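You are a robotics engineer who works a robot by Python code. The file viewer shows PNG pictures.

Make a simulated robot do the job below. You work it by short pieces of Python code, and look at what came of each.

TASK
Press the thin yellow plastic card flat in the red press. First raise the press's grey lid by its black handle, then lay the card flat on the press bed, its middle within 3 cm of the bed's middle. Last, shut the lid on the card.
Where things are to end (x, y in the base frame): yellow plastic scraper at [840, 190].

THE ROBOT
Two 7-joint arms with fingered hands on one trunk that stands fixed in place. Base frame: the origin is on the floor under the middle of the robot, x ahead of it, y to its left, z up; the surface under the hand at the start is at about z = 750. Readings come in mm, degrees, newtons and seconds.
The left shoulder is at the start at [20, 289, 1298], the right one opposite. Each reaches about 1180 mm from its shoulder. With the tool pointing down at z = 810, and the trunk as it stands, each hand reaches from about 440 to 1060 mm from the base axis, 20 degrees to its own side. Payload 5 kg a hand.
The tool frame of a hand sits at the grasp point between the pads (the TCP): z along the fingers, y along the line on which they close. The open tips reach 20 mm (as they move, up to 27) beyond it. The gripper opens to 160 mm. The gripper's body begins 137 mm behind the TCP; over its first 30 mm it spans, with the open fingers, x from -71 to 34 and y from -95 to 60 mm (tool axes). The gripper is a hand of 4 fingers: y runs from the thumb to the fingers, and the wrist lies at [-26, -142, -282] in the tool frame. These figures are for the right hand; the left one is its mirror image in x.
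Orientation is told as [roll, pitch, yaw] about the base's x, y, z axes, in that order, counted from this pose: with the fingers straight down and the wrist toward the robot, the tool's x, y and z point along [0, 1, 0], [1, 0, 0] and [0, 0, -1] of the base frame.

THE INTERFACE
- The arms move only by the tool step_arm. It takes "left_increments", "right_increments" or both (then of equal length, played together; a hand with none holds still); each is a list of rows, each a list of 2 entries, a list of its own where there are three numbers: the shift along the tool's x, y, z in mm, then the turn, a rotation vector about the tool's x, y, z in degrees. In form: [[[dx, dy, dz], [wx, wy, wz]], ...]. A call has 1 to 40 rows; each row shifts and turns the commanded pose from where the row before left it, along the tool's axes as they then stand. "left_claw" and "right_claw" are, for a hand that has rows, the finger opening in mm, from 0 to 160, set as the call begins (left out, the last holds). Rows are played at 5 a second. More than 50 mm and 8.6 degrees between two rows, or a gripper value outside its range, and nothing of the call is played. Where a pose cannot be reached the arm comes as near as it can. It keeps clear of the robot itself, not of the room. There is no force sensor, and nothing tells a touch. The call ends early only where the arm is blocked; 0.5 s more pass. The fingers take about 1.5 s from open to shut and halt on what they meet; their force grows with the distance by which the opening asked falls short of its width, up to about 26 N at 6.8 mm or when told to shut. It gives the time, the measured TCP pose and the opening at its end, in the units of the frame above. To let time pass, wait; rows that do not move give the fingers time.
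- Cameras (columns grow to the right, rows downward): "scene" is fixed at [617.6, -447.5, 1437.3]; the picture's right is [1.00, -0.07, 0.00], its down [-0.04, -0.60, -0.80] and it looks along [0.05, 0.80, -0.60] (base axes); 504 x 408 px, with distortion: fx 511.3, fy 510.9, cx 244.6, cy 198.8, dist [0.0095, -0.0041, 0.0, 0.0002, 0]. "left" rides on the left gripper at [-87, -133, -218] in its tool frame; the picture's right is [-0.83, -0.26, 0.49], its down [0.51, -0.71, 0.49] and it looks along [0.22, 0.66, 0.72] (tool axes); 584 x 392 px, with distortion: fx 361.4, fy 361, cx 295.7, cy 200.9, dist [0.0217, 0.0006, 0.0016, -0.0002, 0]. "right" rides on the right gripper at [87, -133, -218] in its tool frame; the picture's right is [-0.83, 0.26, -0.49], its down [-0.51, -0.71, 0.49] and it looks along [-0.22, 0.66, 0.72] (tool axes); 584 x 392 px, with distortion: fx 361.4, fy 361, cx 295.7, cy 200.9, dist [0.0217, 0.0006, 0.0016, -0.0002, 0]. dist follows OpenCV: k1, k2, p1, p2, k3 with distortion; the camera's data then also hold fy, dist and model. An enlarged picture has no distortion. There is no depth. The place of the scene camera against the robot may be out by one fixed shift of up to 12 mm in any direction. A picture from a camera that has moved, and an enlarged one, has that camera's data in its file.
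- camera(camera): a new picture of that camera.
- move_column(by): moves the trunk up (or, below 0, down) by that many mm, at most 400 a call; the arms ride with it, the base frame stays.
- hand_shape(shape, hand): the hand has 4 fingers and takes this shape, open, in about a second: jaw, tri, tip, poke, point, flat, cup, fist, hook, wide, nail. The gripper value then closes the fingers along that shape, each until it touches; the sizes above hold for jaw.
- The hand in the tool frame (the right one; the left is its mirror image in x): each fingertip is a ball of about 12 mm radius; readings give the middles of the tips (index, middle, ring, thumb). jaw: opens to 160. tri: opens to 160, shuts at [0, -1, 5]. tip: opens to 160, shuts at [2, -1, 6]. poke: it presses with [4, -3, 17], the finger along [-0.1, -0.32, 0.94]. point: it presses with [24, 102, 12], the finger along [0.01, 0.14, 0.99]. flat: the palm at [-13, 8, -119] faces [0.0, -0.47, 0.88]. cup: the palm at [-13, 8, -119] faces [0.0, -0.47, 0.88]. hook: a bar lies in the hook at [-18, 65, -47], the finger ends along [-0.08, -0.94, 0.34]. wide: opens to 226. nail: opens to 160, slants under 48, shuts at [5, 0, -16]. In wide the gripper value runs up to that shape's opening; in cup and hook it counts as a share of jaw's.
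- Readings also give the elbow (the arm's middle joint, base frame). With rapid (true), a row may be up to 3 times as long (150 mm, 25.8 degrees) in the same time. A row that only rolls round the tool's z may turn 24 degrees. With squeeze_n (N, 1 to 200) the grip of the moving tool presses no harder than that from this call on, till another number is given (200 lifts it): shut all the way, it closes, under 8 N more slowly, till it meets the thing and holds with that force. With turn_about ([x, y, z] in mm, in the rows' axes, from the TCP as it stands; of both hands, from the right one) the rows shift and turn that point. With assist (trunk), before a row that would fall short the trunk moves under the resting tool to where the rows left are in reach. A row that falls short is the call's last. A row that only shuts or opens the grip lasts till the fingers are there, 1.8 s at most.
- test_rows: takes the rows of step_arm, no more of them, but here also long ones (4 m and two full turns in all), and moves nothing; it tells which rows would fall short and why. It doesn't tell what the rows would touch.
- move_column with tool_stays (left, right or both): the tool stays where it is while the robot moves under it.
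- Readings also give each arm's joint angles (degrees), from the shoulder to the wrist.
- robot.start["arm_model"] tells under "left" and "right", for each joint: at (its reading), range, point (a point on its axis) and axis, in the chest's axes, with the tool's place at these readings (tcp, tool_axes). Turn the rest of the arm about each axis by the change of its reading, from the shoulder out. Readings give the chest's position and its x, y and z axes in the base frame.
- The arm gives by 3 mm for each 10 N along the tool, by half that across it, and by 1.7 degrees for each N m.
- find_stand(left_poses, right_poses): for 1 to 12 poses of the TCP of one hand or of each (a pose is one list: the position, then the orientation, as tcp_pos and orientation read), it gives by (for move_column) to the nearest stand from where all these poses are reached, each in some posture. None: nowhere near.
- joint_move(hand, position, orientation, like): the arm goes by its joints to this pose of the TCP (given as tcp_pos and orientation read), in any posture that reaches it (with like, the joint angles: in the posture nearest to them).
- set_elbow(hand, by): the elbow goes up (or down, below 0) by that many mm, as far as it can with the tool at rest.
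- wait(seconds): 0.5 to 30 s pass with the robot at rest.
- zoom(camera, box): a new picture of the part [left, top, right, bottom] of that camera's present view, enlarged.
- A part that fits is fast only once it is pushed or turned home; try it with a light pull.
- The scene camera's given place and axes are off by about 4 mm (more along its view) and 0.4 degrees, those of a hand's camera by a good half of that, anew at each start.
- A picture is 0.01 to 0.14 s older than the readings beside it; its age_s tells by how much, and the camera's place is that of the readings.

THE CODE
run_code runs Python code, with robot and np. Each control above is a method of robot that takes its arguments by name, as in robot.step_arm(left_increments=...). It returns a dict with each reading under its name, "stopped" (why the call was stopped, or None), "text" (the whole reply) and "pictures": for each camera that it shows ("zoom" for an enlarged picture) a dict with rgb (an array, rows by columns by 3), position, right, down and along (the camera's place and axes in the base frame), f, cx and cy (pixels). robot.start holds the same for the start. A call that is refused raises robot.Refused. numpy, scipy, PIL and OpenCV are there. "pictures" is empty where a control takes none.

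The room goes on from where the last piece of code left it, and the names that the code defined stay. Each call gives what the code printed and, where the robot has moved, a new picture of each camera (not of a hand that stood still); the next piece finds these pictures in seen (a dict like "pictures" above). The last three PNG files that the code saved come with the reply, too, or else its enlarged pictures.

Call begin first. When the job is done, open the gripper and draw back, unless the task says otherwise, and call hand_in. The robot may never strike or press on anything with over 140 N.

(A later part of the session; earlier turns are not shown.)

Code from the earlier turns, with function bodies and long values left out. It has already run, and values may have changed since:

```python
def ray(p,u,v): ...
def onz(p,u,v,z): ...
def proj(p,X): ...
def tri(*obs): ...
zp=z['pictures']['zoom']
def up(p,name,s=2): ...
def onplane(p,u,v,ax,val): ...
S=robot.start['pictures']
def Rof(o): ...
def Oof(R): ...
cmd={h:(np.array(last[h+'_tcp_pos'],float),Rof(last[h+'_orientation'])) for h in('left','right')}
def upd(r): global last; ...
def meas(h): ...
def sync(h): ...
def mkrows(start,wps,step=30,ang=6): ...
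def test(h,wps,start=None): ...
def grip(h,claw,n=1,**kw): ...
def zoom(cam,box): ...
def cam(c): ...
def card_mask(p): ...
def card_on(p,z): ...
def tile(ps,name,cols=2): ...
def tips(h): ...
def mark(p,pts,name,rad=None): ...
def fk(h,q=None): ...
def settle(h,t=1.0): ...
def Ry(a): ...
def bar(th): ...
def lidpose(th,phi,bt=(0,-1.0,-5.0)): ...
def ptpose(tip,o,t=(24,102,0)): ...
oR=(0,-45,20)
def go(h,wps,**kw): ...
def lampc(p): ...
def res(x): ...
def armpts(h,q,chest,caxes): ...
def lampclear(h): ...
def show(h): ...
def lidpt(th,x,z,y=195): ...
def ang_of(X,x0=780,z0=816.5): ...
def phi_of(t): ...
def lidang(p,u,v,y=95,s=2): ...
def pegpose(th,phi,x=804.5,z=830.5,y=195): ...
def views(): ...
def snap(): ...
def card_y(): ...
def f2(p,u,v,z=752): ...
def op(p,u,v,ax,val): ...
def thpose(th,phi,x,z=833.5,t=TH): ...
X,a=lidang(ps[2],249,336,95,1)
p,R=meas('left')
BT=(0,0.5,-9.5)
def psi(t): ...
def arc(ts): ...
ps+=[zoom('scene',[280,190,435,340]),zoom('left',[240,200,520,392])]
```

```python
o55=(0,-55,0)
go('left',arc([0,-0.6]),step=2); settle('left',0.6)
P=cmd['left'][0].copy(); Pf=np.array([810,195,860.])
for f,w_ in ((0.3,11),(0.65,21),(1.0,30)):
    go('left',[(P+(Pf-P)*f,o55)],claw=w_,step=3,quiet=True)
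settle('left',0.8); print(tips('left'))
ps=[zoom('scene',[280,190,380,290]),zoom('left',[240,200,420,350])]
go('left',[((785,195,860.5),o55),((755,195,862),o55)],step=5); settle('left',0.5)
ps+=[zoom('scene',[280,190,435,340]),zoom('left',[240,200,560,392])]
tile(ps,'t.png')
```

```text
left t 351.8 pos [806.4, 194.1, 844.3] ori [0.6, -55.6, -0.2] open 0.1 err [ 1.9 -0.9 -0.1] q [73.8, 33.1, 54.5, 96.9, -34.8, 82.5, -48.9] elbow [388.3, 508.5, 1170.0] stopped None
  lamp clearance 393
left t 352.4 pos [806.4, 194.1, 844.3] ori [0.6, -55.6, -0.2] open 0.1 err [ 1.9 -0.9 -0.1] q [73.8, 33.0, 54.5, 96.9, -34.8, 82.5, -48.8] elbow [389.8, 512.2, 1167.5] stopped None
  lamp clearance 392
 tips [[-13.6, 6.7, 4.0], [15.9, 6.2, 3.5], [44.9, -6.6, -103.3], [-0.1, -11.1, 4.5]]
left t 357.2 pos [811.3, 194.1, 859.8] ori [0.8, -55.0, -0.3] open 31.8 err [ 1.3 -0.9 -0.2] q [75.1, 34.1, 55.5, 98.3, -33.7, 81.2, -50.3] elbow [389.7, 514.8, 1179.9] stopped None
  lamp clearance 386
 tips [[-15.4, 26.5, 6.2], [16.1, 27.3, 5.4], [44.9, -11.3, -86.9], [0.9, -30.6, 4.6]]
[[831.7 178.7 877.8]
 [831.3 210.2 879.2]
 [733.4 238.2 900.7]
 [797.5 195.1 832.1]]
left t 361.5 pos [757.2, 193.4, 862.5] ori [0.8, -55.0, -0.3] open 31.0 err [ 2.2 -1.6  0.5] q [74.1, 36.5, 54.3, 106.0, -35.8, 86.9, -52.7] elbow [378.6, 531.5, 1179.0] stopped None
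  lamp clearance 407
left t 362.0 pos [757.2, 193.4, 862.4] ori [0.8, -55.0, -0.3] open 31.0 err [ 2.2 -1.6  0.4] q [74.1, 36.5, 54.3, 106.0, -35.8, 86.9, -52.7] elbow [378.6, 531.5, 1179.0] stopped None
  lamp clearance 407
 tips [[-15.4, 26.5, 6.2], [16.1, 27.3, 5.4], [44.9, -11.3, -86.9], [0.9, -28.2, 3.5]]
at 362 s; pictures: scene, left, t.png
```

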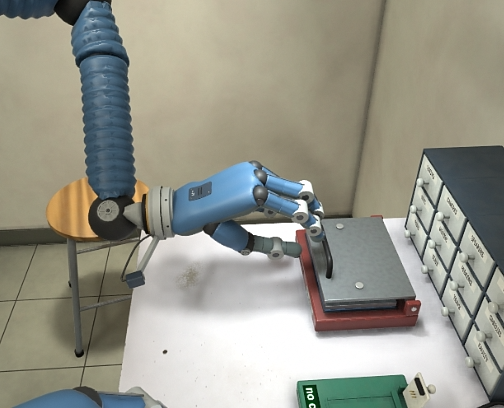

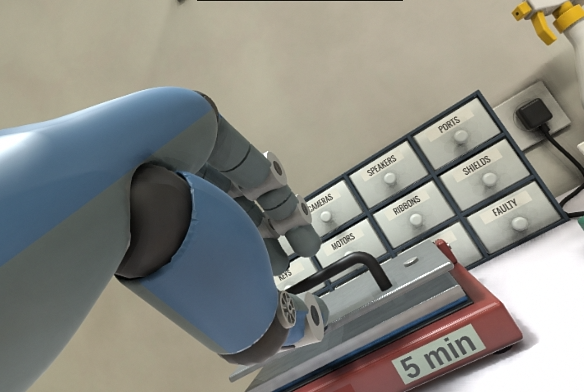

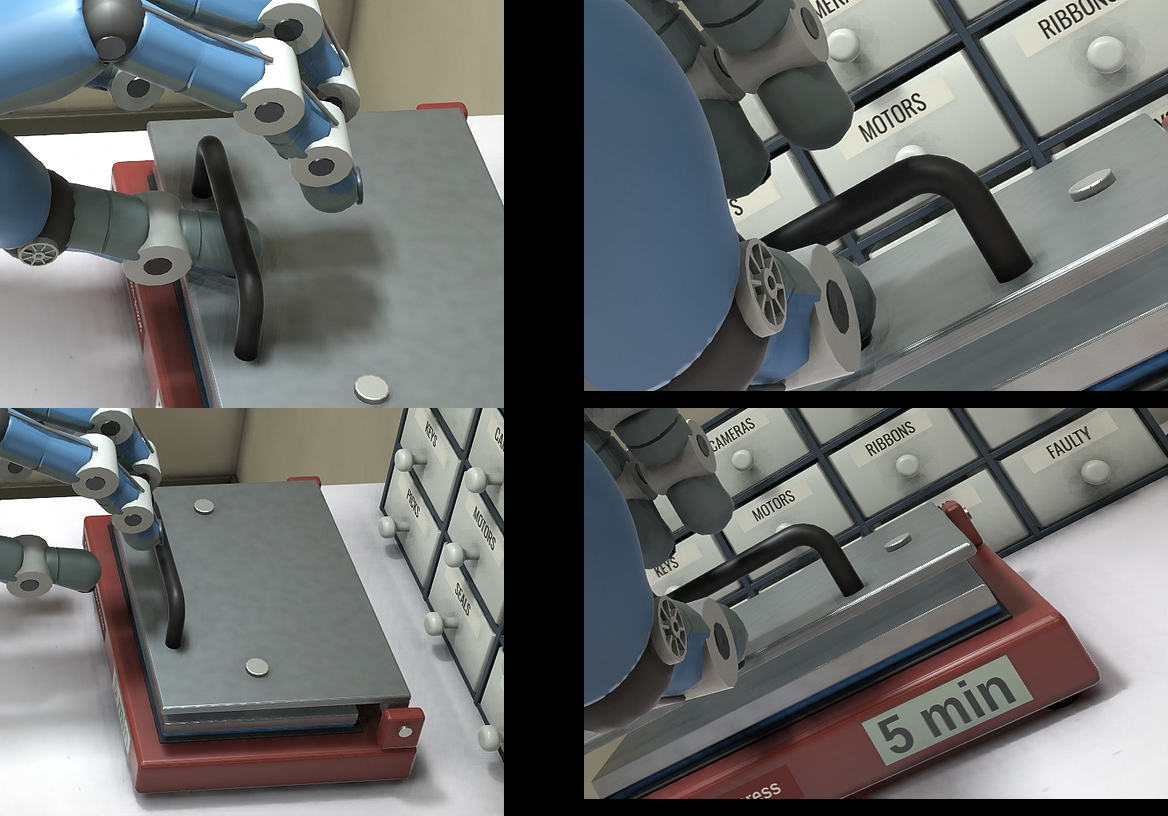

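```python
go('left',[((720,200,900),o55),((600,380,1000),(0,-5,0))],step=25)
upd(robot.hand_shape(shape='jaw',hand='left')); upd(robot.hand_shape(shape='jaw',hand='right'))
upd(robot.wait(seconds=2)); show('left'); show('right')
f1=zoom('scene',[280,195,440,345]); fl=cam('left'); fs=cam('scene')
tile([zp,f1,S['scene'],fs],'t.png')
fz=zoom('left',[330,60,584,260]); up(fz,'a.png')
```

```text
left t 365.7 pos [602.7, 378.8, 1002.2] ori [0.1, -5.2, -0.1] open 31.3 err [ 2.7 -1.2  2.2] q [121.4, 73.4, 50.6, 130.4, 50.0, 56.8, -109.6] elbow [162.0, 710.5, 1361.1] stopped None
  lamp clearance 262
left t 370.1 pos [602.6, 378.9, 1002.2] ori [0.1, -5.1, -0.1] open 152.8 err [ 2.6 -1.1  2.2] q [121.4, 73.4, 50.6, 130.4, 50.0, 56.9, -109.6] elbow [162.0, 710.5, 1361.1] stopped None
  lamp clearance 262
right t 370.1 pos [496.5, -270.7, 965.1] ori [-0.1, -5.5, 37.9] open 153.1 err [-3.5 -0.7 -4.9] q [149.1, 39.0, -0.8, 138.0, -23.0, 16.6, -43.9] elbow [229.5, -568.2, 1584.3] stopped None
  lamp clearance 618
at 373 s; pictures: scene, left, t.png, a.png
```

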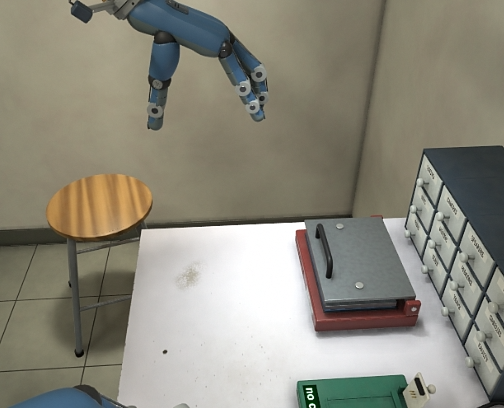

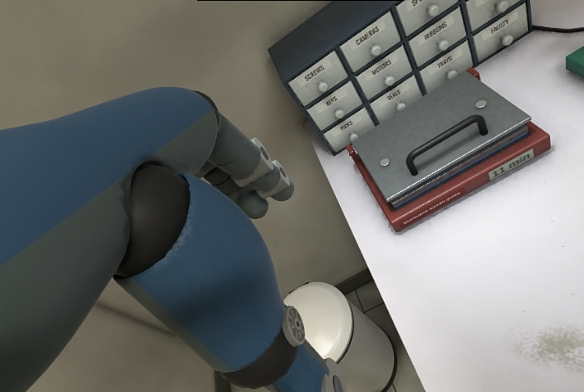

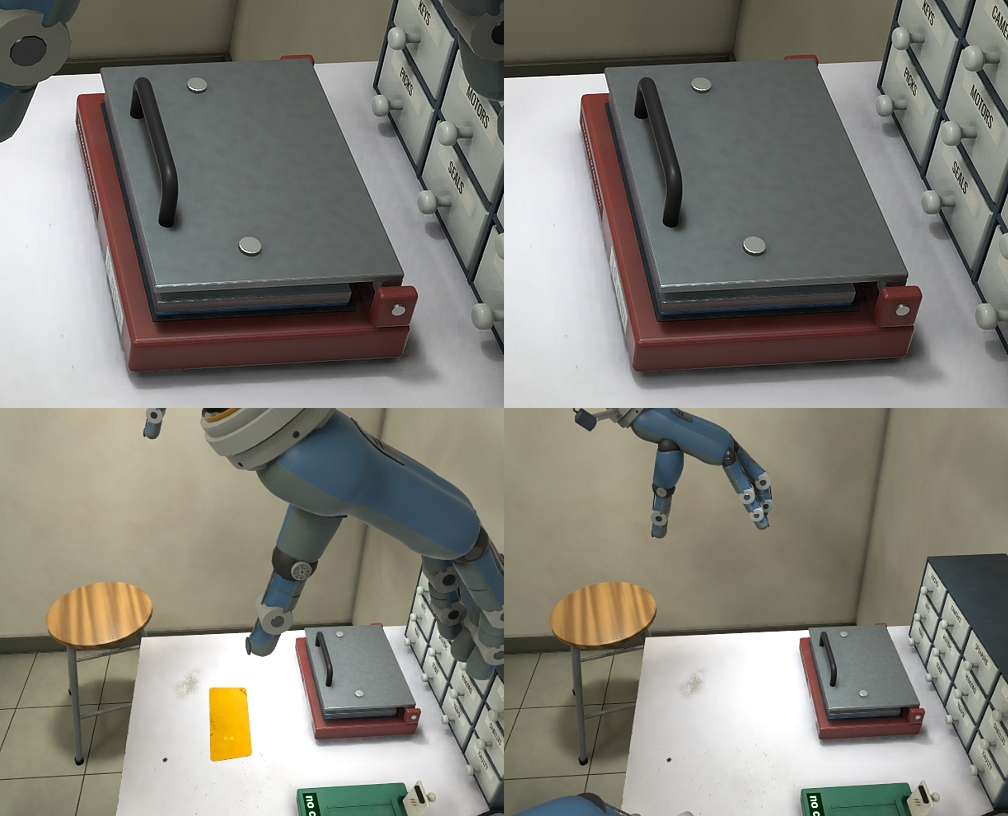

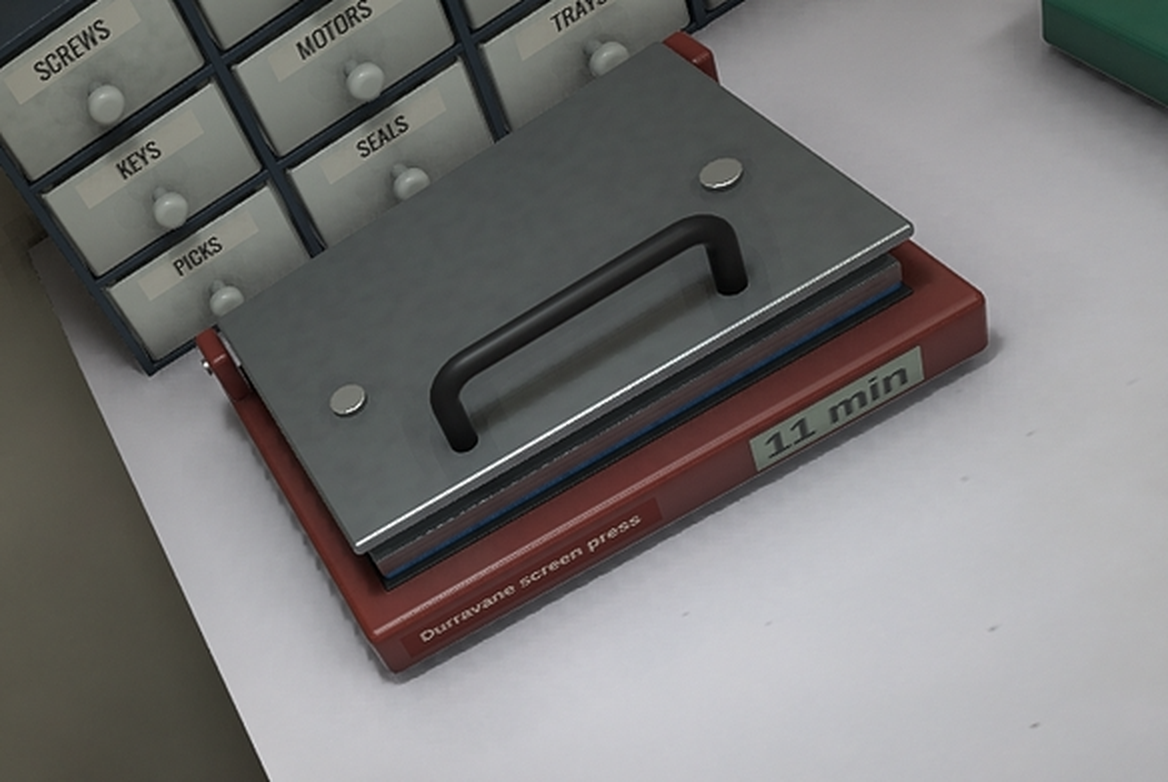

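Request:
hand_in()

```text
Handed in.
```

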